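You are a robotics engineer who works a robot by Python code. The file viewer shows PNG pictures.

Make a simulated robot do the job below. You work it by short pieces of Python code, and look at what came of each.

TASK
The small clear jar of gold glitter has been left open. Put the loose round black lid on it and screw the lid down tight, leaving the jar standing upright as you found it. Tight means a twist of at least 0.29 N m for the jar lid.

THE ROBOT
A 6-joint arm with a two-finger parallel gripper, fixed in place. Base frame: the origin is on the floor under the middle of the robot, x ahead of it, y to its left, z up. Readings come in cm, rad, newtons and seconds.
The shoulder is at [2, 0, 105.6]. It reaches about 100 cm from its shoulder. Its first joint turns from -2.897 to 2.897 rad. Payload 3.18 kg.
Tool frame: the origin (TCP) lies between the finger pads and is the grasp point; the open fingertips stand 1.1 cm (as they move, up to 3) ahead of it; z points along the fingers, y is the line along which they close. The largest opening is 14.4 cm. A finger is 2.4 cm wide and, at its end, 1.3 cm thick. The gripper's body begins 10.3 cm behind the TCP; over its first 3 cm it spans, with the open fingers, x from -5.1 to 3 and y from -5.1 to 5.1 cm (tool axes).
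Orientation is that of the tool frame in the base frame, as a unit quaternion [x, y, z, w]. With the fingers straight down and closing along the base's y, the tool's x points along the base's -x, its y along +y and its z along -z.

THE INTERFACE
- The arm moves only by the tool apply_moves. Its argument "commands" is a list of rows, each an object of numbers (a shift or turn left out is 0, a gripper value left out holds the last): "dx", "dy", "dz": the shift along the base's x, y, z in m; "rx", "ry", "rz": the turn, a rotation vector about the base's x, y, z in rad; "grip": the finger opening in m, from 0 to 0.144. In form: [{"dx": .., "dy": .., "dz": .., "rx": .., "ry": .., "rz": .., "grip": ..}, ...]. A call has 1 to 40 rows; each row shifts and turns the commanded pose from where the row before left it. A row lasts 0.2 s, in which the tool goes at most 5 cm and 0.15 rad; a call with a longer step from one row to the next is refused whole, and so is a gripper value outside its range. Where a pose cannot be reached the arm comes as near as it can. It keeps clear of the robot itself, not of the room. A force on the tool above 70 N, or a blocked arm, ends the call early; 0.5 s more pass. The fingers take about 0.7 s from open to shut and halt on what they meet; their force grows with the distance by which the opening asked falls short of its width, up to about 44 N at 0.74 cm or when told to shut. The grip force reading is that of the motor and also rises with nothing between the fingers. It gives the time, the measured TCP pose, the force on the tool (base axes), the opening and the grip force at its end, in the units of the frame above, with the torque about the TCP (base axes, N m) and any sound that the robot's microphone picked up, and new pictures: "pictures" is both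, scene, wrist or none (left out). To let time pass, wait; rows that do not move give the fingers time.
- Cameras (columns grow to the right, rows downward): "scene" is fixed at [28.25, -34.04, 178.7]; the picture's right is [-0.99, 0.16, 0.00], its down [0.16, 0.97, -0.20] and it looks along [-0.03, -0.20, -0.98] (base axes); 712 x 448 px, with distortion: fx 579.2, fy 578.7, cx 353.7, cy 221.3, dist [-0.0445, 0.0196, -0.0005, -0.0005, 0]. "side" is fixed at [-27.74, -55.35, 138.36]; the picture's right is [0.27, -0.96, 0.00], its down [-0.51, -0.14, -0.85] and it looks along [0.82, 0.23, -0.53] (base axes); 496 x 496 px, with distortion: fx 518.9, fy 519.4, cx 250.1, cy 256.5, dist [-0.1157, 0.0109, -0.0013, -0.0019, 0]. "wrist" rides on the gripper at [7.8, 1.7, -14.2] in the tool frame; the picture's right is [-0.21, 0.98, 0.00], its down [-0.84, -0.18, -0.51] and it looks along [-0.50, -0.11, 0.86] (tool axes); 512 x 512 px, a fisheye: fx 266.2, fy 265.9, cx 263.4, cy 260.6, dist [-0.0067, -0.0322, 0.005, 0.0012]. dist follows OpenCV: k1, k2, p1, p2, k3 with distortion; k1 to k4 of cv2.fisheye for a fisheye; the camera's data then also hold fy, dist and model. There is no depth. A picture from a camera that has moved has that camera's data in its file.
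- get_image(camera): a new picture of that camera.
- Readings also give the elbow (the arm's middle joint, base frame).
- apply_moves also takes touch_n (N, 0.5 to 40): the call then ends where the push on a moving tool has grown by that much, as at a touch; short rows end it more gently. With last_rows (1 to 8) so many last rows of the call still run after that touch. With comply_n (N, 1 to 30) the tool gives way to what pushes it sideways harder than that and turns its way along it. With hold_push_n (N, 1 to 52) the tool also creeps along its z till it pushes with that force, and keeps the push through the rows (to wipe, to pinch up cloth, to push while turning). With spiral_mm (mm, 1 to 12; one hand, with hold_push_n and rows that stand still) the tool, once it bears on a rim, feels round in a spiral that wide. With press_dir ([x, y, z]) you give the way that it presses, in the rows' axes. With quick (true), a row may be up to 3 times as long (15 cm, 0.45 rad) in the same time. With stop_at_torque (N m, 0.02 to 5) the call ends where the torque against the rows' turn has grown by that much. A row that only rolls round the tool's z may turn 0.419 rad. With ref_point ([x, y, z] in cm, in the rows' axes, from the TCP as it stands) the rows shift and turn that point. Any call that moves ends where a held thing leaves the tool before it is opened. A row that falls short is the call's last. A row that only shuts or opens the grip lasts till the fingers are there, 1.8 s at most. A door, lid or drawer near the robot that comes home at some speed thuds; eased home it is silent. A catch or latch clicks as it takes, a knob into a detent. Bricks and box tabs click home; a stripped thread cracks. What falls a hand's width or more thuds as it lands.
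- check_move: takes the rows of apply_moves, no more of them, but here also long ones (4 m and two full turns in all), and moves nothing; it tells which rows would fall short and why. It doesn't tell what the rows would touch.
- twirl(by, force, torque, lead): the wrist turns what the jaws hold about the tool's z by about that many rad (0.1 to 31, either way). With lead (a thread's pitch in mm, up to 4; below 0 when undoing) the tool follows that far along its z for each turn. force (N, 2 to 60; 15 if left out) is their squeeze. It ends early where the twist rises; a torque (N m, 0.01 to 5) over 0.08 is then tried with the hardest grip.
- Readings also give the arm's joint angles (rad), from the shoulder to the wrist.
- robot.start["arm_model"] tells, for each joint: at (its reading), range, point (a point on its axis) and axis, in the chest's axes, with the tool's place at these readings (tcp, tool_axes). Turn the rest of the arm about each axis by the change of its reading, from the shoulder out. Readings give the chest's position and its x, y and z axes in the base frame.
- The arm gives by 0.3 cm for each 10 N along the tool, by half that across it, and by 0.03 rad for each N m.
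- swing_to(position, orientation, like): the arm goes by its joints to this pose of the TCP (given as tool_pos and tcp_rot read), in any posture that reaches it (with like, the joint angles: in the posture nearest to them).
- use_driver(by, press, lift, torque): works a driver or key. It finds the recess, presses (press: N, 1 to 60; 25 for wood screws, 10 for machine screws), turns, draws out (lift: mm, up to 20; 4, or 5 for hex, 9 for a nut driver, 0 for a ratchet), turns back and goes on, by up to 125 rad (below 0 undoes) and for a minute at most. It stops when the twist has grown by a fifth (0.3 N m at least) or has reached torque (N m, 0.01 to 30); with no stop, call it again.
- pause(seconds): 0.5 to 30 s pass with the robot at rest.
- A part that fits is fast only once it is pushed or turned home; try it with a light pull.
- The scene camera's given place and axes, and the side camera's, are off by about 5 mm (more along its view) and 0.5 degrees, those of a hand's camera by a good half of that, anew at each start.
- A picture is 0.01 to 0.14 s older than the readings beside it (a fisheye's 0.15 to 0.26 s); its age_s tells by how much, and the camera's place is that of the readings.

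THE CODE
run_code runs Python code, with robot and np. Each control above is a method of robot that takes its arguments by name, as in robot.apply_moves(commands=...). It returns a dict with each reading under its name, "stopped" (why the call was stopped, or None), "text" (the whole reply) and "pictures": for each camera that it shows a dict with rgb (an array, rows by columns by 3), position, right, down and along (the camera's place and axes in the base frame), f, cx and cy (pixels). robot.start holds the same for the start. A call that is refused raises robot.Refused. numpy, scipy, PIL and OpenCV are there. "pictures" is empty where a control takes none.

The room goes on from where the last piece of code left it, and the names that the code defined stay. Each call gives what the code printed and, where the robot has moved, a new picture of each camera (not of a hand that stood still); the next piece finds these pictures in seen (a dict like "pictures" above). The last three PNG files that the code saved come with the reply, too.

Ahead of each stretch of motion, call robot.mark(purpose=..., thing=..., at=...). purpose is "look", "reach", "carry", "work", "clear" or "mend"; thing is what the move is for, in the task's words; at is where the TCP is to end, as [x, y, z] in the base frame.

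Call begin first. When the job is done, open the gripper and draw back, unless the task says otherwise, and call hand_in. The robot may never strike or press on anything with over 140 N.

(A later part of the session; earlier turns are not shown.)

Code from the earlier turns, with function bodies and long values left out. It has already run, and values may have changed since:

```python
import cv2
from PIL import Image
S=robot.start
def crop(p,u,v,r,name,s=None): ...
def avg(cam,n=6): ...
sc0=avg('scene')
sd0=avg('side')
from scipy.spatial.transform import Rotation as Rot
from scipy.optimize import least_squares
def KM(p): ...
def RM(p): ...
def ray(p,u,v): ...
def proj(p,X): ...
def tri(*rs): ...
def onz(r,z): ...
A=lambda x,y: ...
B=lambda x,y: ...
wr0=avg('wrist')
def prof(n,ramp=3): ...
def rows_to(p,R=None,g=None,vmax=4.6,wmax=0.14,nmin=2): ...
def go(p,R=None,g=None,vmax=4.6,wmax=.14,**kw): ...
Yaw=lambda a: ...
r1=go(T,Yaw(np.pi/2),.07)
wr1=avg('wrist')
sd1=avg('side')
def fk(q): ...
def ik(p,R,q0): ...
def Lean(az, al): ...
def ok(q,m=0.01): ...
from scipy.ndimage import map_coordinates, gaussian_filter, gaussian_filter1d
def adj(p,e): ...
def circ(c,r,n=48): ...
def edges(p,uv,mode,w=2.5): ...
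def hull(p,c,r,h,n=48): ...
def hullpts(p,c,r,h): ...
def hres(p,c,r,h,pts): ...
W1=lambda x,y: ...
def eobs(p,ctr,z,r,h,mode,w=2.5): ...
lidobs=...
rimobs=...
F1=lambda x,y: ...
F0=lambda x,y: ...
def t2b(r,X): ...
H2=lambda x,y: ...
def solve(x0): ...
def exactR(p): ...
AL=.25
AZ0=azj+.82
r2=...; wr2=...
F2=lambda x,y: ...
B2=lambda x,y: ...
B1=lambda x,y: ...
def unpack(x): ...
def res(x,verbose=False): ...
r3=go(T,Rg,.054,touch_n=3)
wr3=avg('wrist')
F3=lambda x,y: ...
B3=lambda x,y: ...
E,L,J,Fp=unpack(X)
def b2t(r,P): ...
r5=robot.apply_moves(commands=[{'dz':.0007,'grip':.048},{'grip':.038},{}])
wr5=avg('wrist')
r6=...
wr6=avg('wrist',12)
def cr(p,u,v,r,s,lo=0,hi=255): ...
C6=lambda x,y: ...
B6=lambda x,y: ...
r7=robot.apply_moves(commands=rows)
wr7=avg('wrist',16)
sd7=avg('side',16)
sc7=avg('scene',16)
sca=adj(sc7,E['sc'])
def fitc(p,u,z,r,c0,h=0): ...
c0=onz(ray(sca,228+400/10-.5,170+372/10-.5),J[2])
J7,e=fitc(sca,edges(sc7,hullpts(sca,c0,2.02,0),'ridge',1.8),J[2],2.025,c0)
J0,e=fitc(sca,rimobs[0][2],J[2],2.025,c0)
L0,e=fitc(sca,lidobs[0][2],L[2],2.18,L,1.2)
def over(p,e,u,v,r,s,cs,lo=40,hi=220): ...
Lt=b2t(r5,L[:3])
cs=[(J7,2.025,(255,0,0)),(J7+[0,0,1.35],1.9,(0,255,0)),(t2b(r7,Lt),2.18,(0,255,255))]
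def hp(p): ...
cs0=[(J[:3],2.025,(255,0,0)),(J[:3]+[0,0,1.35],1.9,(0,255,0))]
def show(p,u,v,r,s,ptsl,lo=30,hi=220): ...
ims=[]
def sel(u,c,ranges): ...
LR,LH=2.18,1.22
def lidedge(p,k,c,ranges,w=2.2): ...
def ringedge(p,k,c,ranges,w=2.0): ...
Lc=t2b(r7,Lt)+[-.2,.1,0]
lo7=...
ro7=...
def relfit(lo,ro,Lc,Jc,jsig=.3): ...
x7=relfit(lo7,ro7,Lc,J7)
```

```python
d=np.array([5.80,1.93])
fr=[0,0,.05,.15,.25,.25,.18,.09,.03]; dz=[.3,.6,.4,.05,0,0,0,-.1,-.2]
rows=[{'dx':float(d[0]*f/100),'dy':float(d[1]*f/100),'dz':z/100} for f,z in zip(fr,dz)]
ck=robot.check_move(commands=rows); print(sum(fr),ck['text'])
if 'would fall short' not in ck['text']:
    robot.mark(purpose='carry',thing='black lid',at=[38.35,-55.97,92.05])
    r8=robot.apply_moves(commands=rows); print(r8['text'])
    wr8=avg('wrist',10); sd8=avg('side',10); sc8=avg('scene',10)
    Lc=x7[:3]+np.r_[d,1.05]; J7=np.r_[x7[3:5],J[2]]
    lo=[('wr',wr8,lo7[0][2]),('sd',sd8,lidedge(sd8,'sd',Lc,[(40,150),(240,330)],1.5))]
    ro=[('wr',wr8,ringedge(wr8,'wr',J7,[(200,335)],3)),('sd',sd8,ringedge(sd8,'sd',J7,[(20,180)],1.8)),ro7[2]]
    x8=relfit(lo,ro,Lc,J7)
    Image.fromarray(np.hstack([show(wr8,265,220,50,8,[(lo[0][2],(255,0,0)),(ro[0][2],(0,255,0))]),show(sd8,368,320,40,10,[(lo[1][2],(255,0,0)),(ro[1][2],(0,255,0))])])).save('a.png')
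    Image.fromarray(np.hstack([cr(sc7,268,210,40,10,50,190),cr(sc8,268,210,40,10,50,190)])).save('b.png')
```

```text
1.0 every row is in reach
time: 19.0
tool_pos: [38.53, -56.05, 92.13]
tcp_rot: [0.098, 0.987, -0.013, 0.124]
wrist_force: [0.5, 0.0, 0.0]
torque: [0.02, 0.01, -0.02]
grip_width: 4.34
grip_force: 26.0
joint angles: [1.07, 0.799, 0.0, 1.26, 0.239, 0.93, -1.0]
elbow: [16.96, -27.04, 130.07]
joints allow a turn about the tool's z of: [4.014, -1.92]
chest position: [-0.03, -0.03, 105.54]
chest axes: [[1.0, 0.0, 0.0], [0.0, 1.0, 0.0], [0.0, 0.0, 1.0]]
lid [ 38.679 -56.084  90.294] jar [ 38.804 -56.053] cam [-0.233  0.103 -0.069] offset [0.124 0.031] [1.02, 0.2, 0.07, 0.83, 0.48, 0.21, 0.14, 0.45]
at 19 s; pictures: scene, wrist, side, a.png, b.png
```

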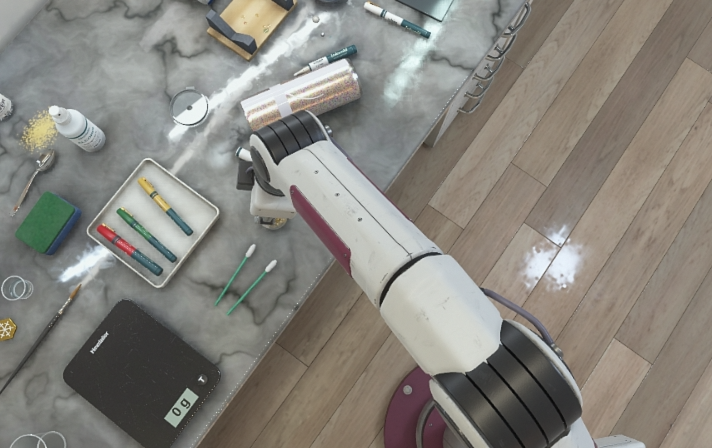

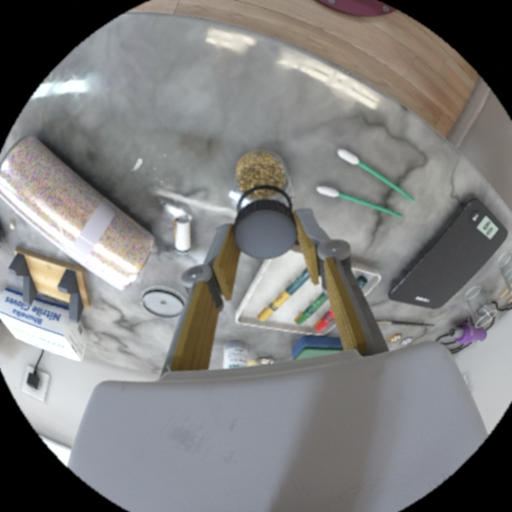

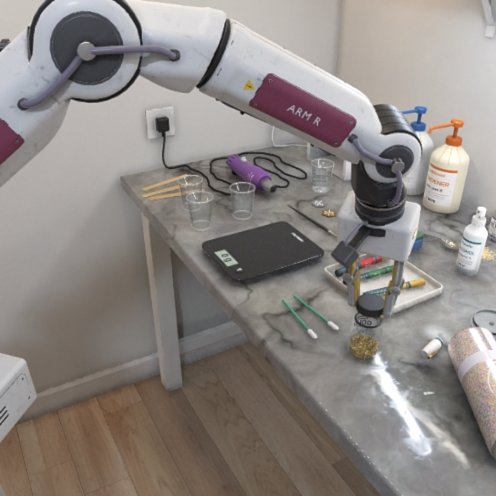

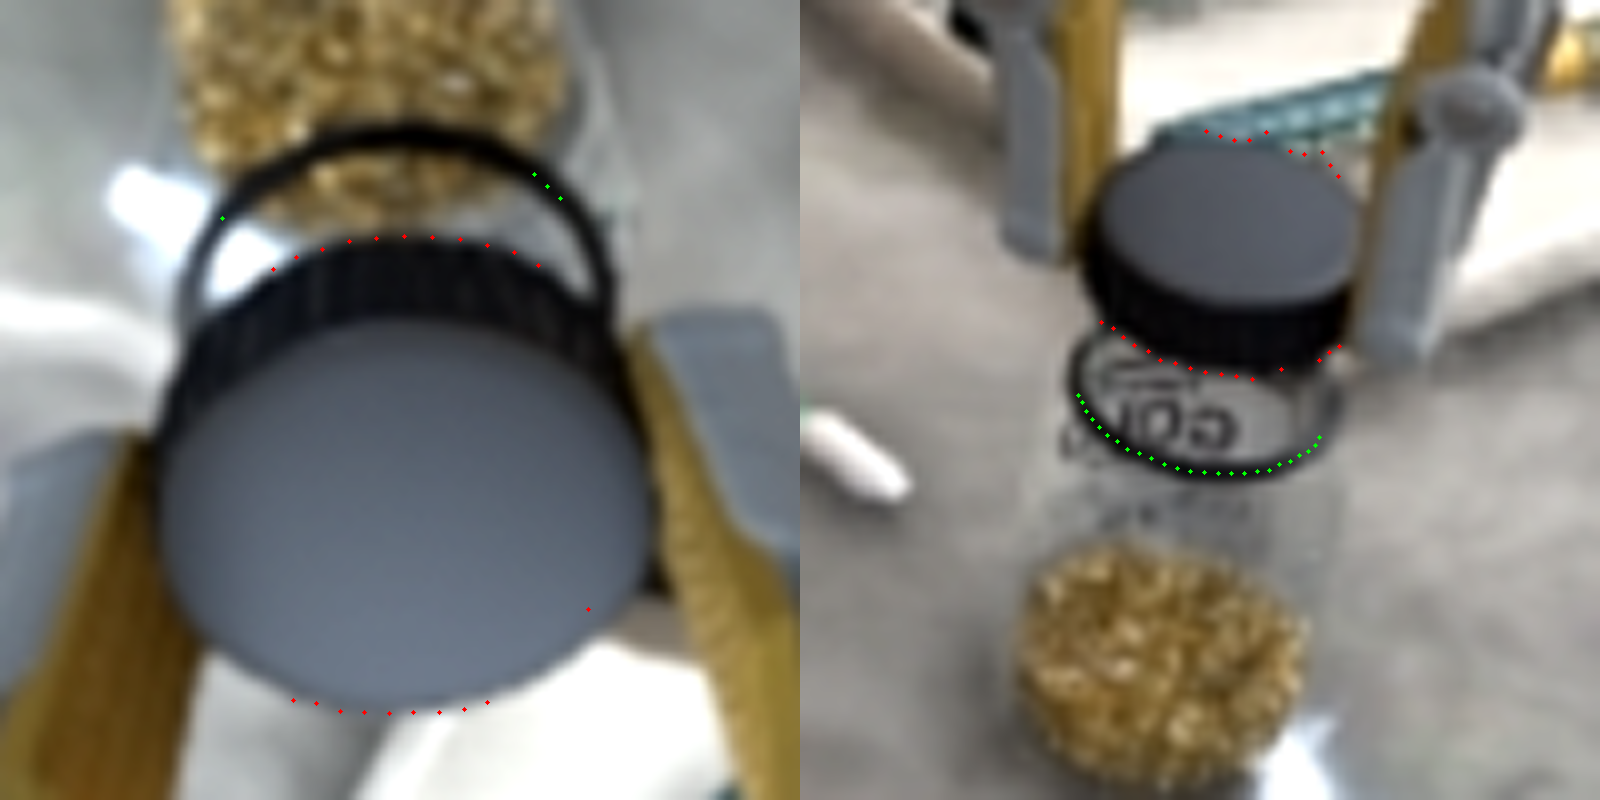

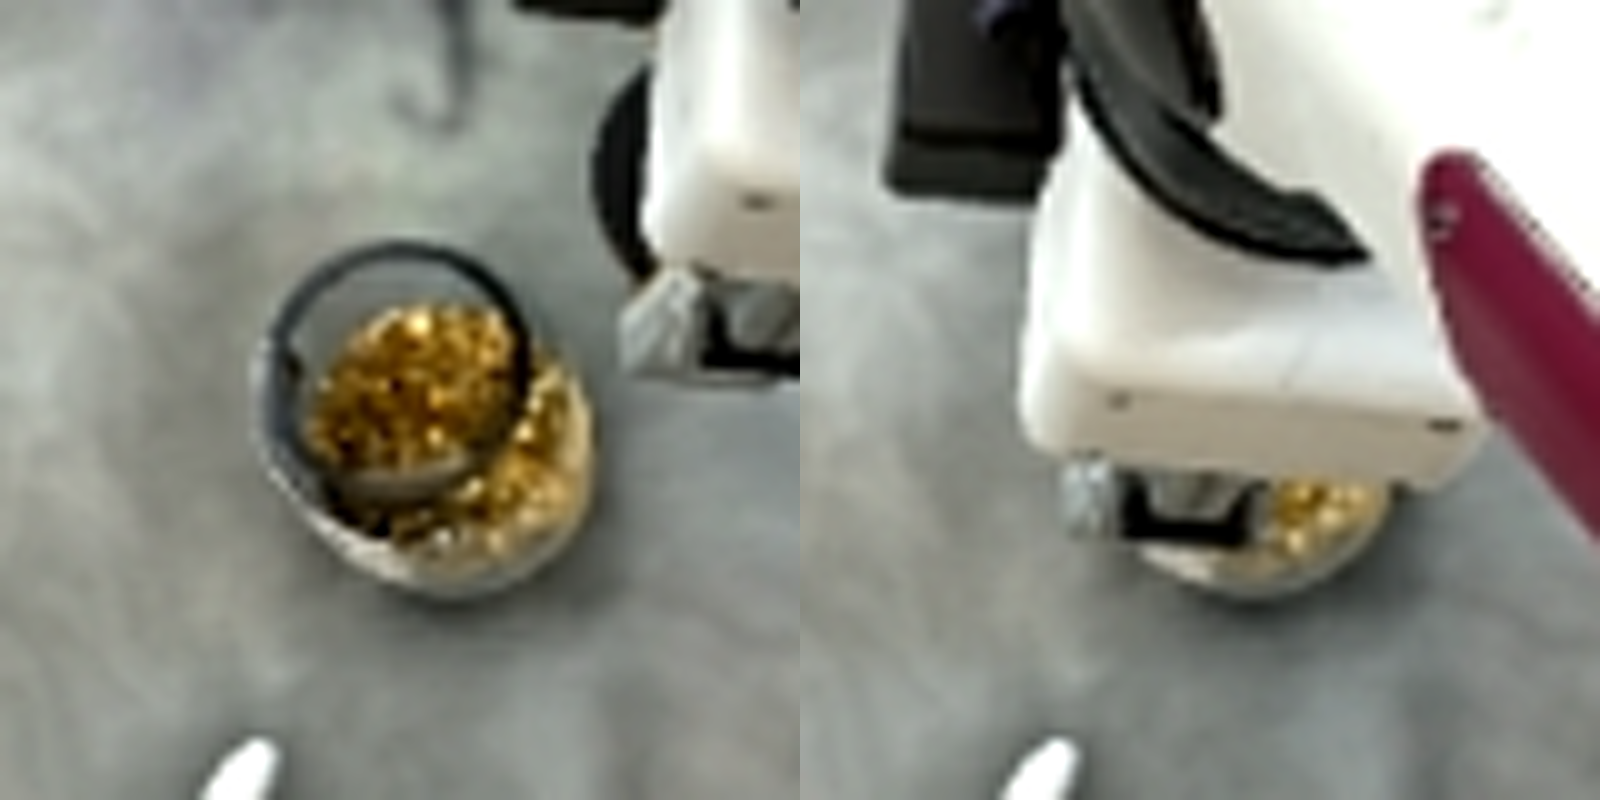

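```python
ro[0]=('wr',wr8,ringedge(wr8,'wr',J7-x8[5:8],[(190,345)],2.5))
x8=relfit(lo,ro,Lc,J7)
off=np.clip(x8[3:5]-x8[:2],-.15,.15)*.7
rows=[{'dx':float(off[0]/100),'dy':float(off[1]/100),'dz':-.003}]+[{'dz':-.002}]*9
robot.mark(purpose='carry',thing='black lid',at=[38.5,-56.0,90.5])
r9=robot.apply_moves(commands=rows,touch_n=4); print(r9['text'])
wr9=avg('wrist',8); sd9=avg('side',8)
Image.fromarray(np.hstack([cr(wr9,265,210,50,8,10,200),cr(sd9,368,325,40,10,10,200)])).save('a.png')
```

```text
lid [ 38.631 -56.083  90.324] jar [ 38.807 -56.053] cam [-0.276  0.097 -0.051] offset [0.176 0.031] [1.14, 0.27, 0.08, 0.84, 0.47, 0.13, 0.13, 0.45]
time: 21.4
tool_pos: [38.56, -56.14, 90.74]
tcp_rot: [0.098, 0.987, -0.013, 0.124]
wrist_force: [0.0, -0.3, -0.6]
torque: [0.01, 0.02, 0.01]
grip_width: 4.34
grip_force: 26.0
joint angles: [1.07, 0.817, 0.0, 1.271, 0.244, 0.904, -1.007]
elbow: [17.24, -27.41, 129.71]
joints allow a turn about the tool's z of: [4.014, -1.92]
chest position: [-0.03, -0.03, 105.54]
chest axes: [[1.0, 0.0, 0.0], [0.0, 1.0, 0.0], [0.0, 0.0, 1.0]]
stopped in row 9: the force on the tool changed by as much as was asked; the commanded pose now lies on the row's line, as far along as the tool got
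at 21 s; pictures: scene, wrist, side, a.png
```

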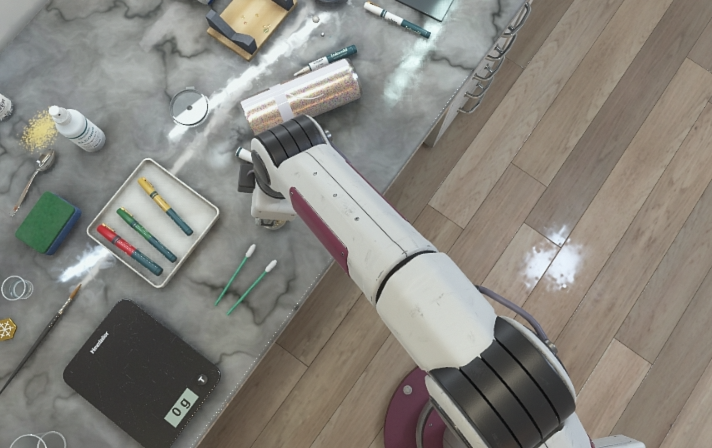

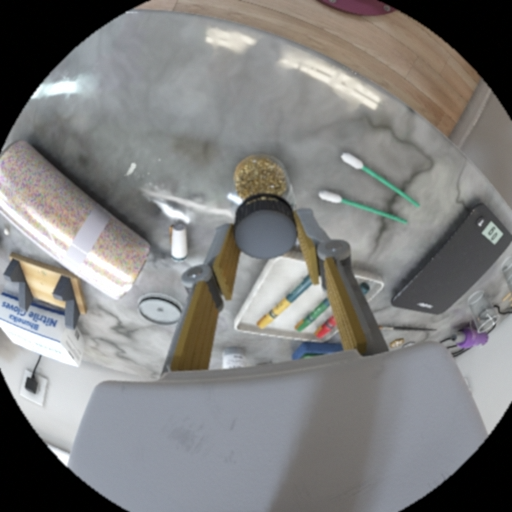

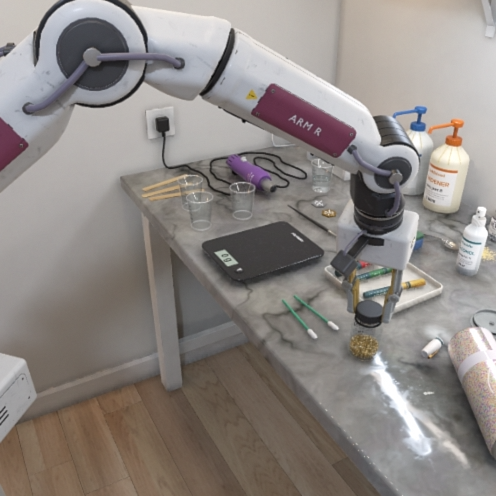

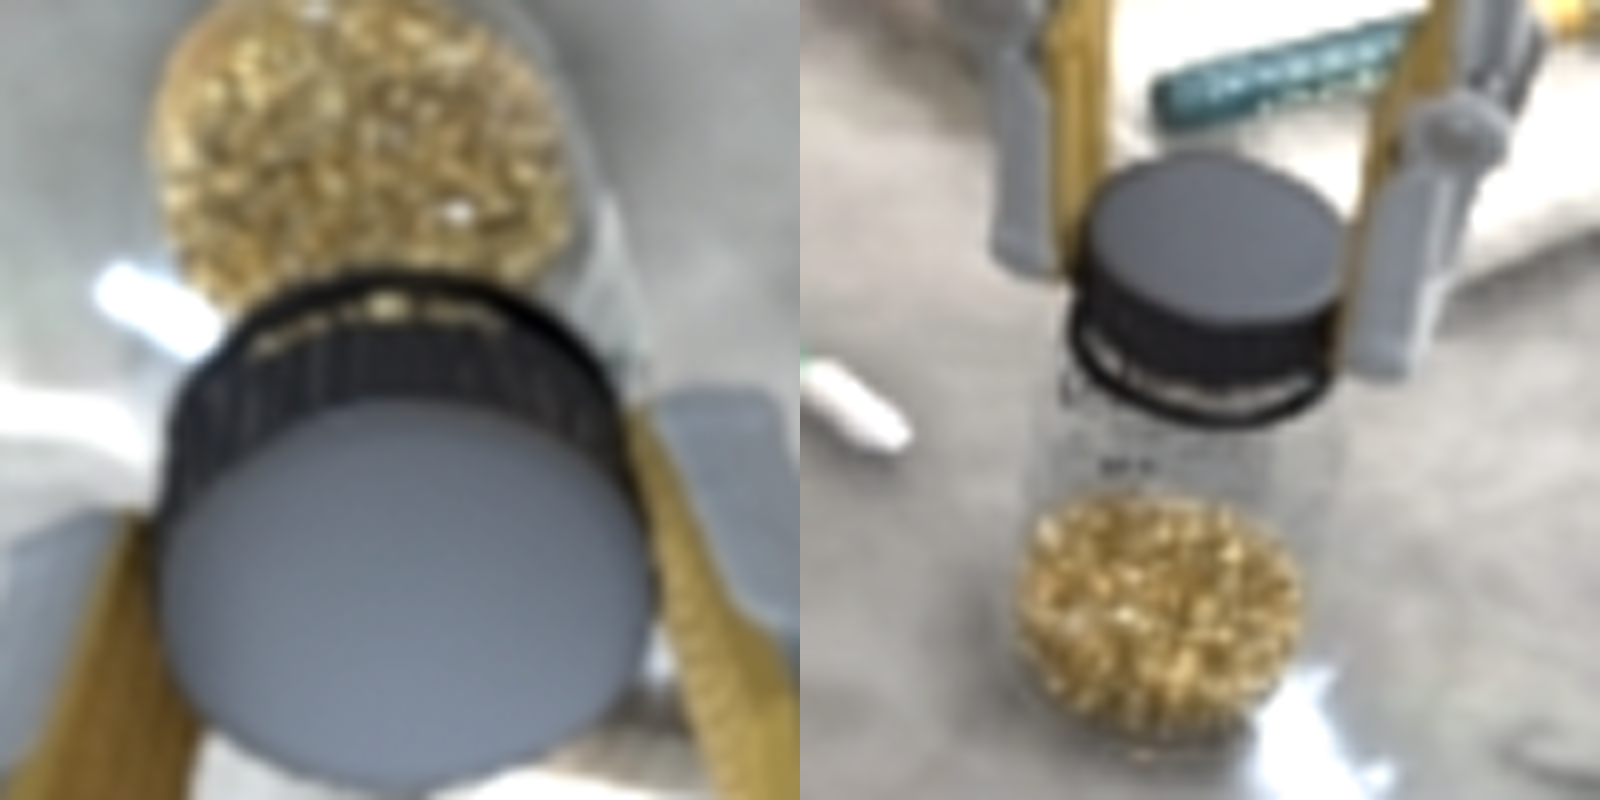

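```python
def az_of(r):
    y=Rot.from_quat(r['tcp_rot']).apply([0,1,0]); return np.arctan2(-y[0],y[1])
OFF=.33
def ref(r):
    a=az_of(r); return [float(OFF*np.cos(a)),float(OFF*np.sin(a)),-2.2]
def turnrows(ang,w=.148,ramp=2):
    n=2
    while prof(n,ramp).max()*abs(ang)>w: n+=1
    return [{'rz':float(ang*f)} for f in prof(n,ramp)]
def look(name='a.png'):
    w=avg('wrist',6); s=avg('side',6); c=avg('scene',6)
    Image.fromarray(np.hstack([cr(w,265,205,60,5,10,200),cr(s,367,331,37,8,10,200)[np.r_[0:592,[591]*8]],cr(c,270,210,30,10,10,200)])).save(name); return w,s,c
print(az_of(r9),ref(r9))
for a in (1.78,1.75,1.72,1.68,1.6):
    ck=robot.check_move(commands=turnrows(-a),ref_point=ref(r9)); print(a,ck['text'])
    if 'would fall short' not in ck['text']: break
if 'would fall short' not in ck['text']:
    rows=[{'grip':.034},{}]+turnrows(-(a-.02))
    robot.mark(purpose='work',thing='black lid',at=[38.9,-55.75,90.6])
    r10=robot.apply_moves(commands=rows,ref_point=ref(r9),hold_push_n=12,press_dir=[0,0,-1],stop_at_torque=.15); print(r10['text'],az_of(r10))
    v10=look()
```

```text
-0.19810363048210208 [0.323545716718225, -0.06494743407779938, -2.2]
1.78 every row is in reach
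time: 25.5
tool_pos: [38.92, -55.97, 90.62]
tcp_rot: [0.821, 0.557, -0.105, 0.072]
wrist_force: [-0.4, -0.2, 13.8]
torque: [0.0, 0.1, 0.05]
grip_width: 4.34
grip_force: 42.9
joint angles: [0.901, 0.845, 0.0, 1.216, -0.267, 0.967, 1.189]
elbow: [21.88, -24.89, 128.83]
joints allow a turn about the tool's z of: [1.745, -4.189]
chest position: [-0.04, -0.01, 105.54]
chest axes: [[1.0, 0.0, 0.0001], [0.0, 1.0, -0.0002], [-0.0001, 0.0002, 1.0]] -1.9492122572801405
at 25 s; pictures: scene, wrist, side, a.png
```

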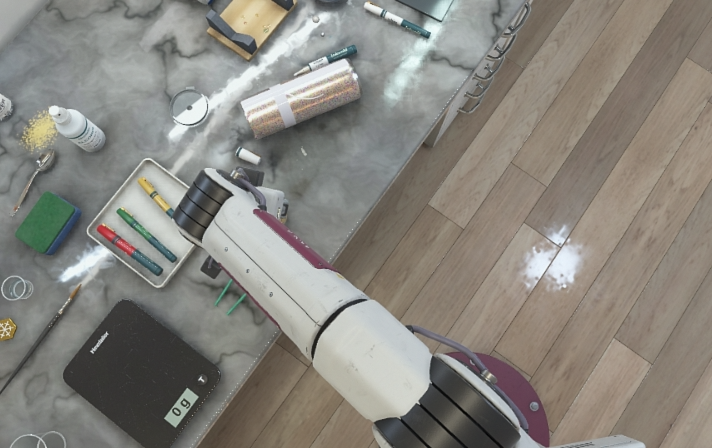

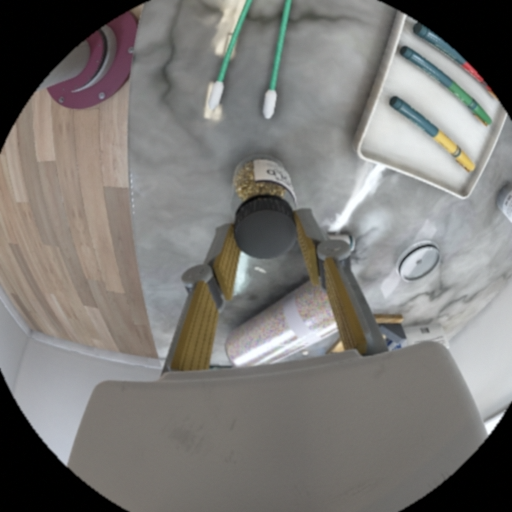

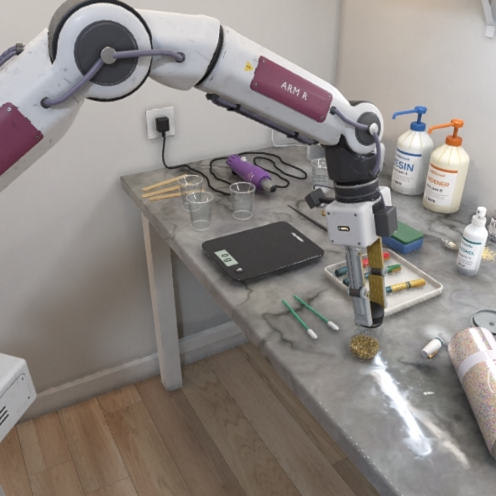

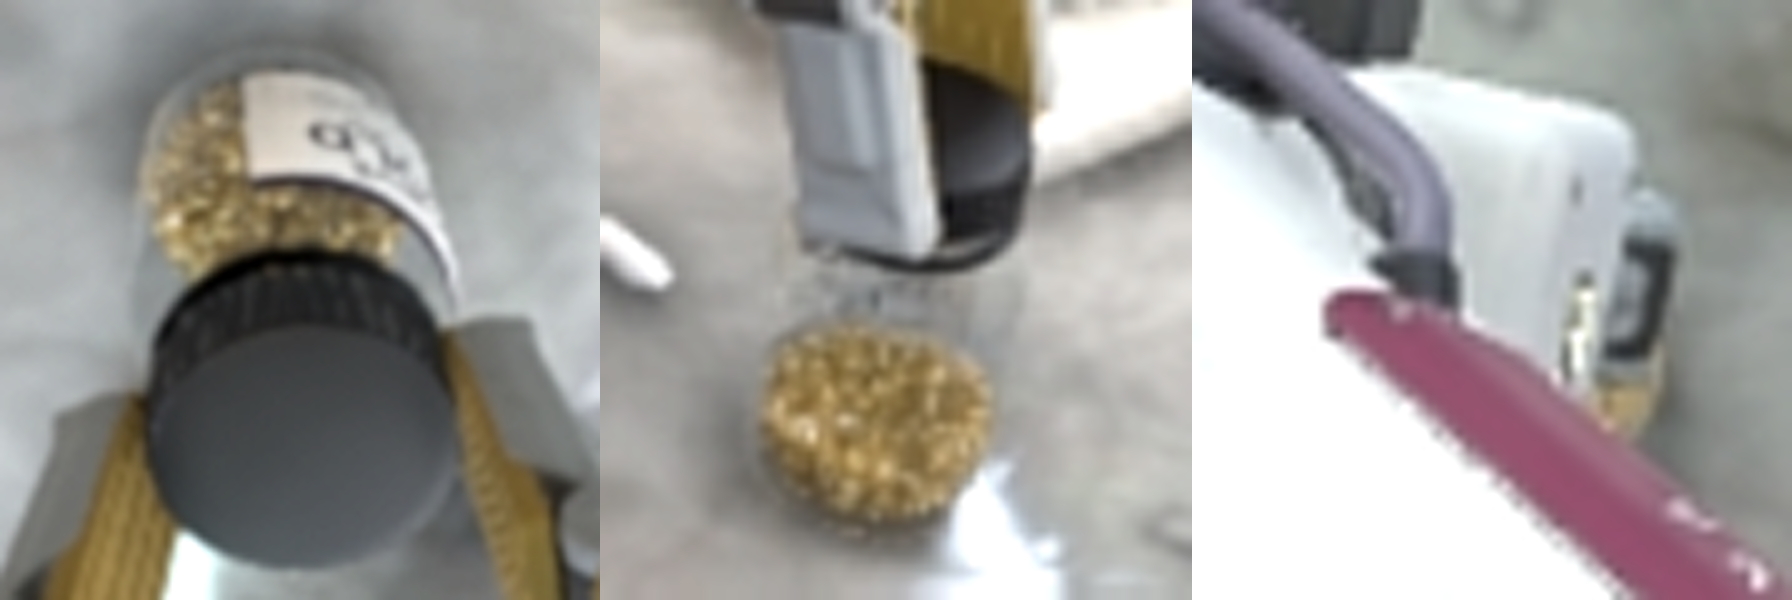

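```python
def back(r,ang,up):
    rows=[{'dz':up*.7,'grip':.044},{'grip':.053}]+turnrows(ang)
    rows[3]['dz']=up*.3
    ck=robot.check_move(commands=rows,ref_point=ref(r))
    assert 'would fall short' not in ck['text'],ck['text']
    q=robot.apply_moves(commands=rows,ref_point=ref(r)); print(q['text'],az_of(q)); return q
robot.mark(purpose='work',thing='black lid',at=[38.5,-56.2,90.6])
r11=back(r10,1.86,.0038)
v11=look()
```

```text
time: 29.7
tool_pos: [38.63, -56.07, 90.43]
tcp_rot: [0.048, 0.991, -0.008, 0.124]
wrist_force: [-0.5, 1.2, -0.3]
torque: [0.01, 0.01, 0.0]
grip_width: 5.31
grip_force: 0.1
joint angles: [1.073, 0.834, 0.0, 1.246, 0.25, 0.932, -1.112]
elbow: [17.1, -28.23, 129.24]
joints allow a turn about the tool's z of: [4.014, -1.745]
chest position: [-0.03, -0.03, 105.54]
chest axes: [[1.0, 0.0, 0.0], [0.0, 1.0, 0.0], [0.0, 0.0, 1.0]] -0.09729117127948059
at 30 s; pictures: scene, wrist, side, a.png
```

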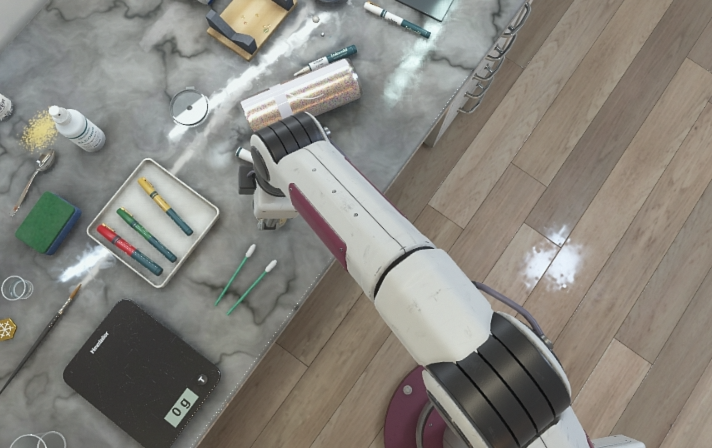

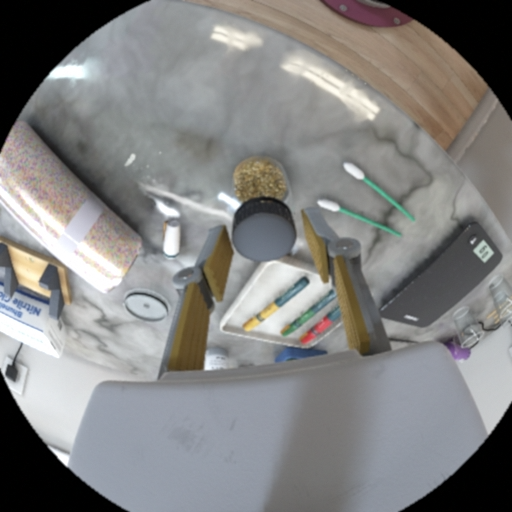

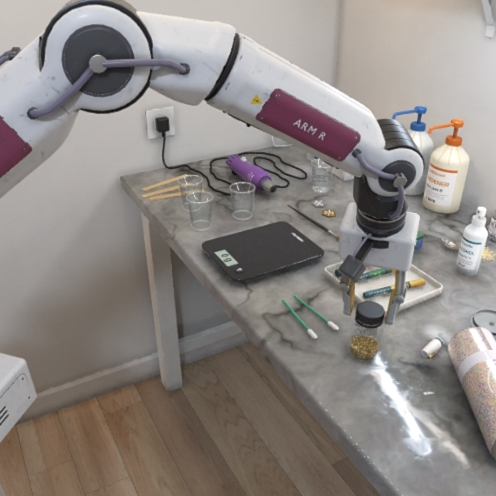

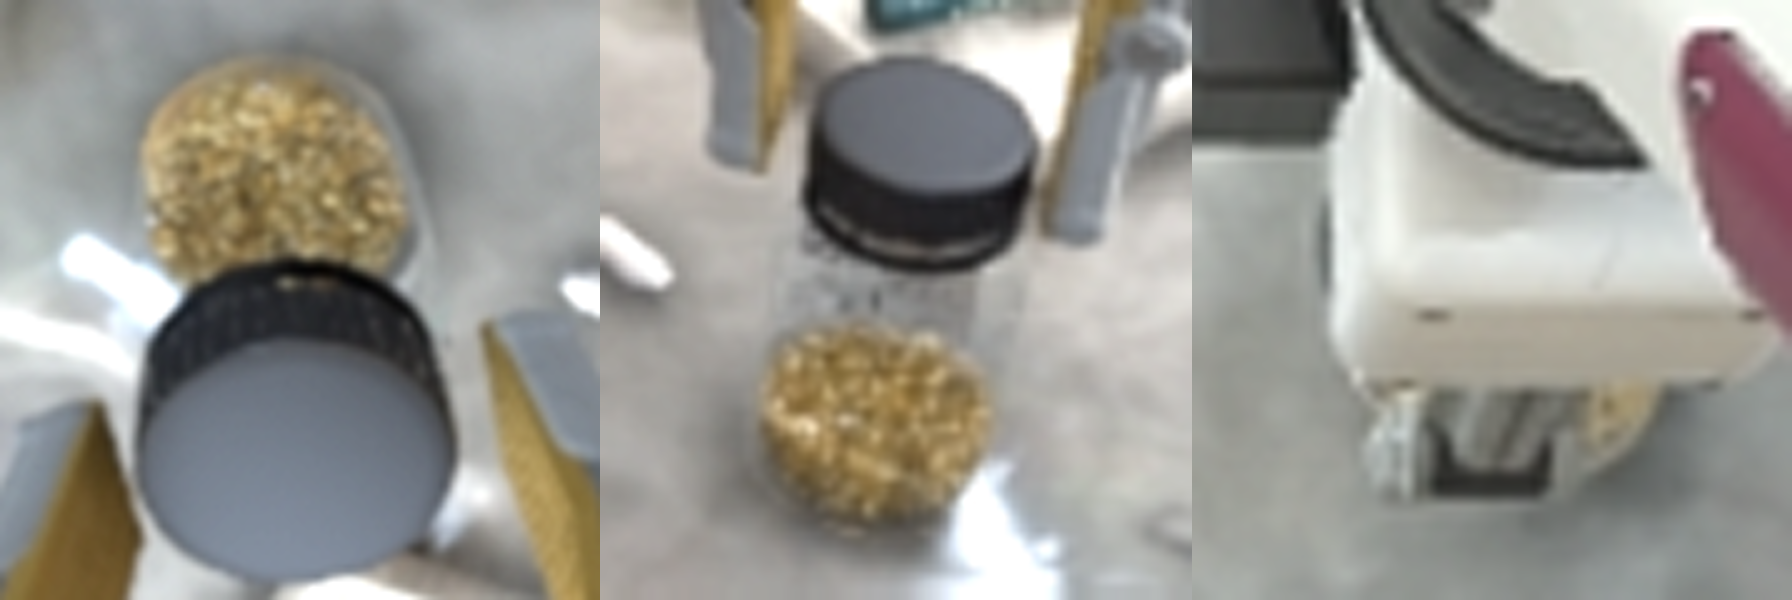

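```python
def stroke(r,ang,d=(0,0,0),push=12,tq=.15):
    q=robot.apply_moves(commands=[{'dx':d[0],'dy':d[1],'dz':d[2],'grip':.047},{'grip':.034}])
    print('grip',q['grip_width'],q['grip_force'],q['wrist_force'],q['torque'])
    q=robot.apply_moves(commands=[{}]+turnrows(-ang),ref_point=ref(r),hold_push_n=push,press_dir=[0,0,-1],stop_at_torque=tq); print(q['text'],az_of(q)); return q
robot.mark(purpose='work',thing='black lid',at=[38.95,-55.95,90.5])
r12=stroke(r11,1.84,(0,-.0007,.0015))
v12=look()
```

```text
grip 4.33 43.5 [-0.3, -0.2, 0.8] [0.01, -0.02, -0.02]
time: 34.7
tool_pos: [38.96, -55.89, 90.34]
tcp_rot: [0.817, 0.563, -0.102, 0.069]
wrist_force: [0.9, 0.4, 11.5]
torque: [0.05, 0.05, 0.03]
grip_width: 4.33
grip_force: 43.0
joint angles: [0.902, 0.848, 0.0, 1.218, -0.26, 0.962, 1.168]
elbow: [22.0, -25.28, 128.81]
joints allow a turn about the tool's z of: [1.745, -4.189]
chest position: [-0.04, -0.01, 105.54]
chest axes: [[1.0, 0.0, 0.0001], [0.0, 1.0, -0.0002], [-0.0001, 0.0002, 1.0]] -1.9350993174386262
at 35 s; pictures: scene, wrist, side, a.png
```

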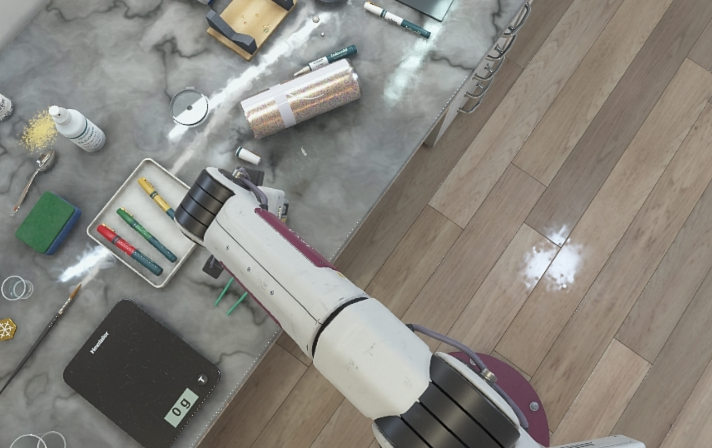

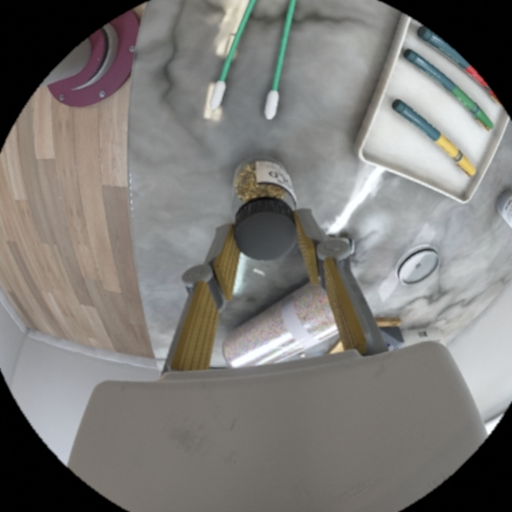

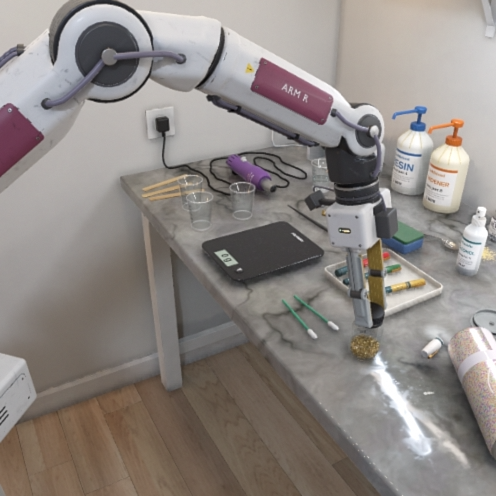

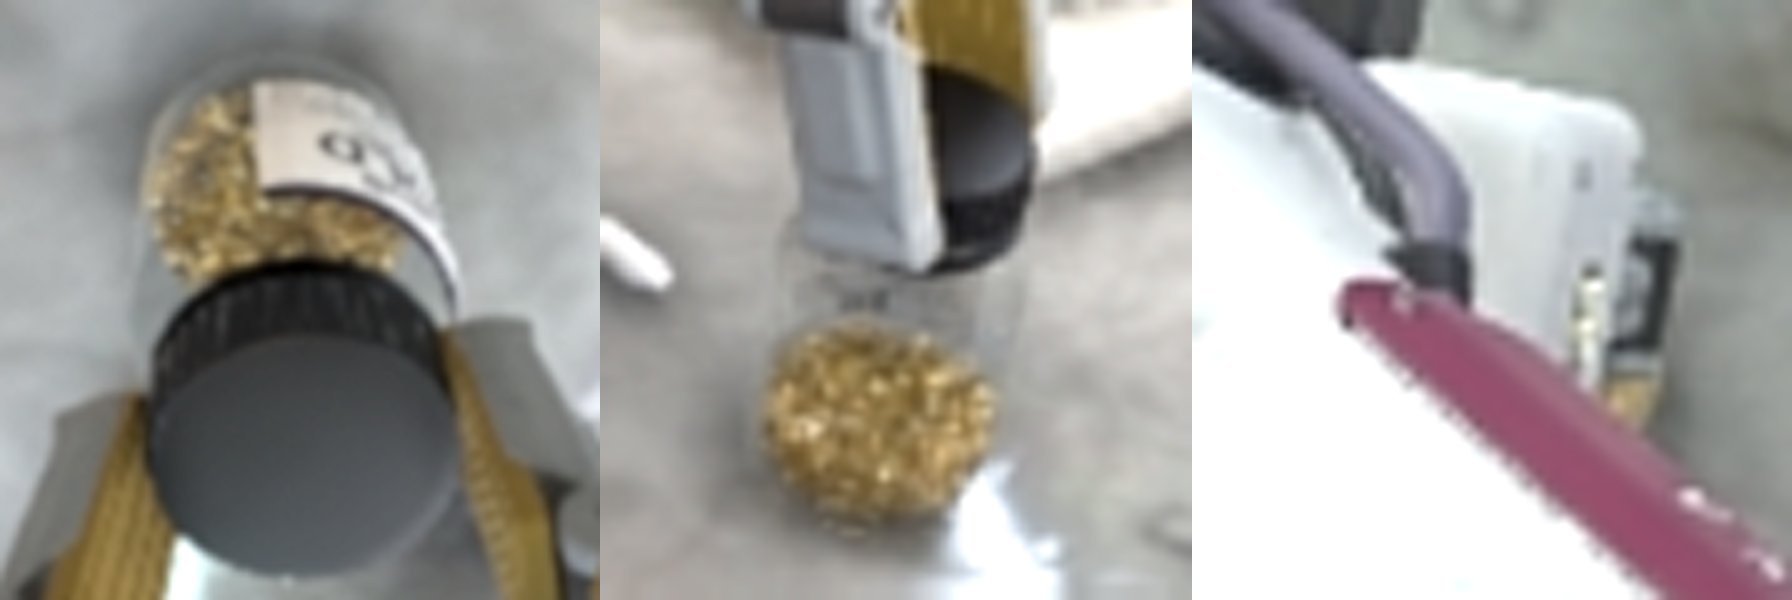

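```python
robot.mark(purpose='work',thing='black lid',at=[38.6,-56.1,90.5])
r13=back(r12,1.86,.0043)
v13=look('b.png')
robot.mark(purpose='work',thing='black lid',at=[38.95,-55.95,90.3])
r14=stroke(r13,1.86,push=20,tq=.12)
v14=look()
```

```text
time: 39.3
tool_pos: [38.56, -56.29, 90.16]
tcp_rot: [0.04, 0.991, -0.007, 0.126]
wrist_force: [0.0, -0.3, 0.0]
torque: [0.0, -0.01, 0.02]
grip_width: 5.28
grip_force: 0.1
joint angles: [1.077, 0.838, 0.0, 1.246, 0.26, 0.932, -1.14]
elbow: [17.35, -27.84, 129.06]
joints allow a turn about the tool's z of: [4.014, -1.745]
chest position: [-0.03, -0.03, 105.54]
chest axes: [[1.0, 0.0, 0.0], [0.0, 1.0, 0.0], [0.0, 0.0, 1.0]] -0.08116561647581572
grip 4.34 35.6 [-0.8, -0.1, 0.8] [0.01, -0.02, 0.01]
time: 43.9
tool_pos: [38.76, -56.06, 90.15]
tcp_rot: [0.456, 0.881, -0.058, 0.113]
wrist_force: [0.7, -0.1, 0.9]
torque: [-0.02, -0.04, 0.01]
grip_width: 4.34
grip_force: 35.2
joint angles: [0.995, 0.77, 0.0, 1.384, 0.017, 0.733, -0.052]
elbow: [18.26, -25.21, 131.35]
joints allow a turn about the tool's z of: [2.967, -2.967]
chest position: [-0.03, -0.03, 105.54]
chest axes: [[1.0, 0.0, 0.0], [0.0, 1.0, 0.0], [0.0, 0.0, 1.0]]
stopped in row 9: the torque grew by the amount asked; the commanded pose is now the measured one -0.9551364222755402
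at 44 s; pictures: scene, wrist, side, b.png, a.png
```

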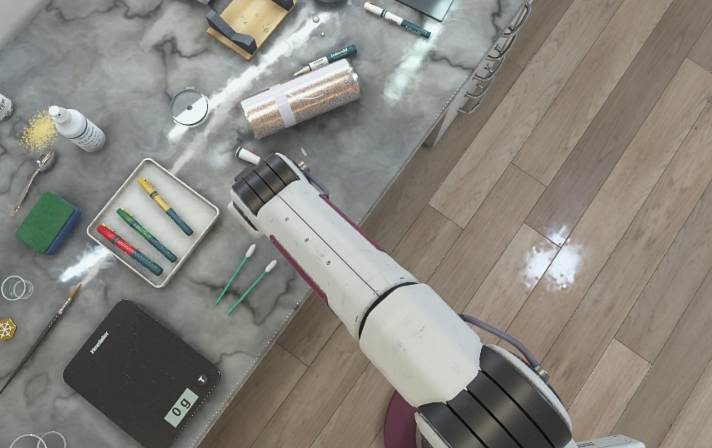

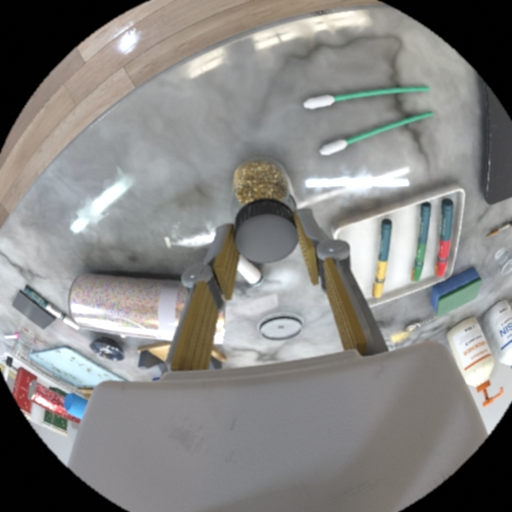

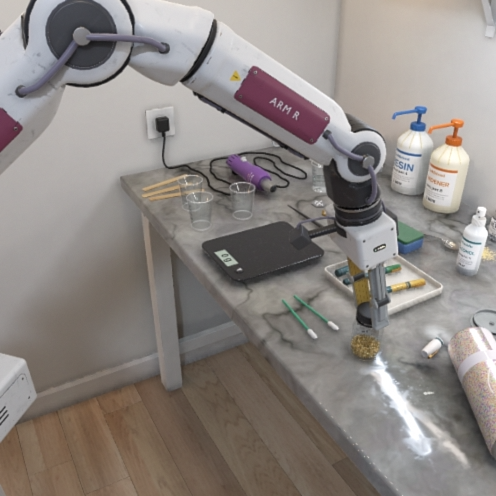

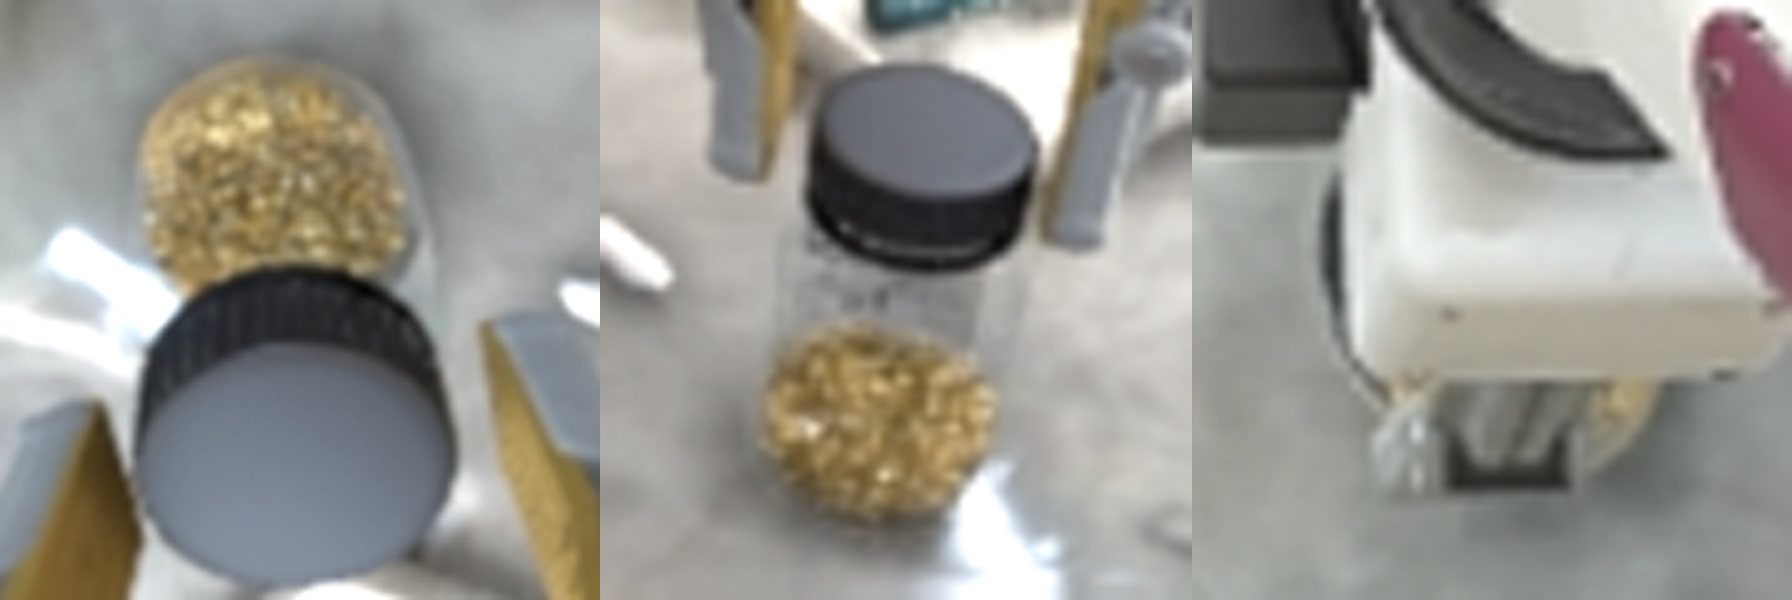

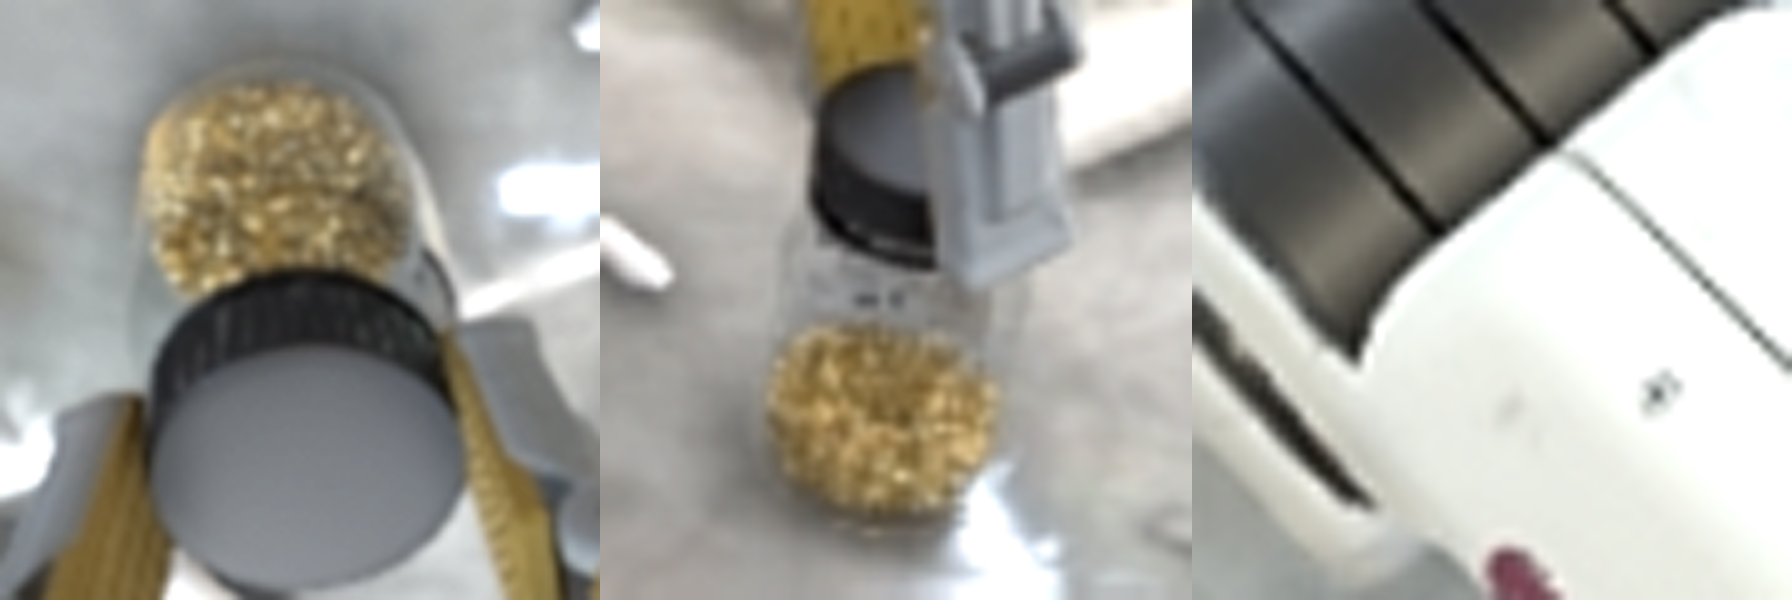

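```python
robot.mark(purpose='work',thing='black lid',at=[38.8,-56.0,90.1])
q=robot.apply_moves(commands=[{'grip':0.0}]); print(q['grip_force'],q['grip_width'])
r15=robot.apply_moves(commands=[{}]*4+[{'rz':-.025}]*5+[{}]*2,ref_point=ref(r14),hold_push_n=38,press_dir=[0,0,-1],stop_at_torque=.42); print(r15['text'],az_of(r15))
v15=look()
```

```text
35.6 4.34
time: 46.6
tool_pos: [38.9, -56.09, 90.04]
tcp_rot: [0.507, 0.851, -0.065, 0.117]
wrist_force: [-1.5, 4.8, 37.6]
mean force: [-2.07, 5.47, 37.48]
torque: [0.13, 0.0, 0.1]
grip_width: 4.34
grip_force: 35.2
joint angles: [0.983, 0.771, 0.0, 1.388, -0.028, 0.717, 0.11]
elbow: [18.32, -25.18, 130.75]
joints allow a turn about the tool's z of: [2.793, -3.142]
chest position: [0.01, 0.09, 105.65]
chest axes: [[1.0, 0.0, 0.0004], [0.0, 1.0, -0.0007], [-0.0004, 0.0007, 1.0]] -1.0735238792820416
at 47 s; pictures: scene, wrist, side, a.png
```

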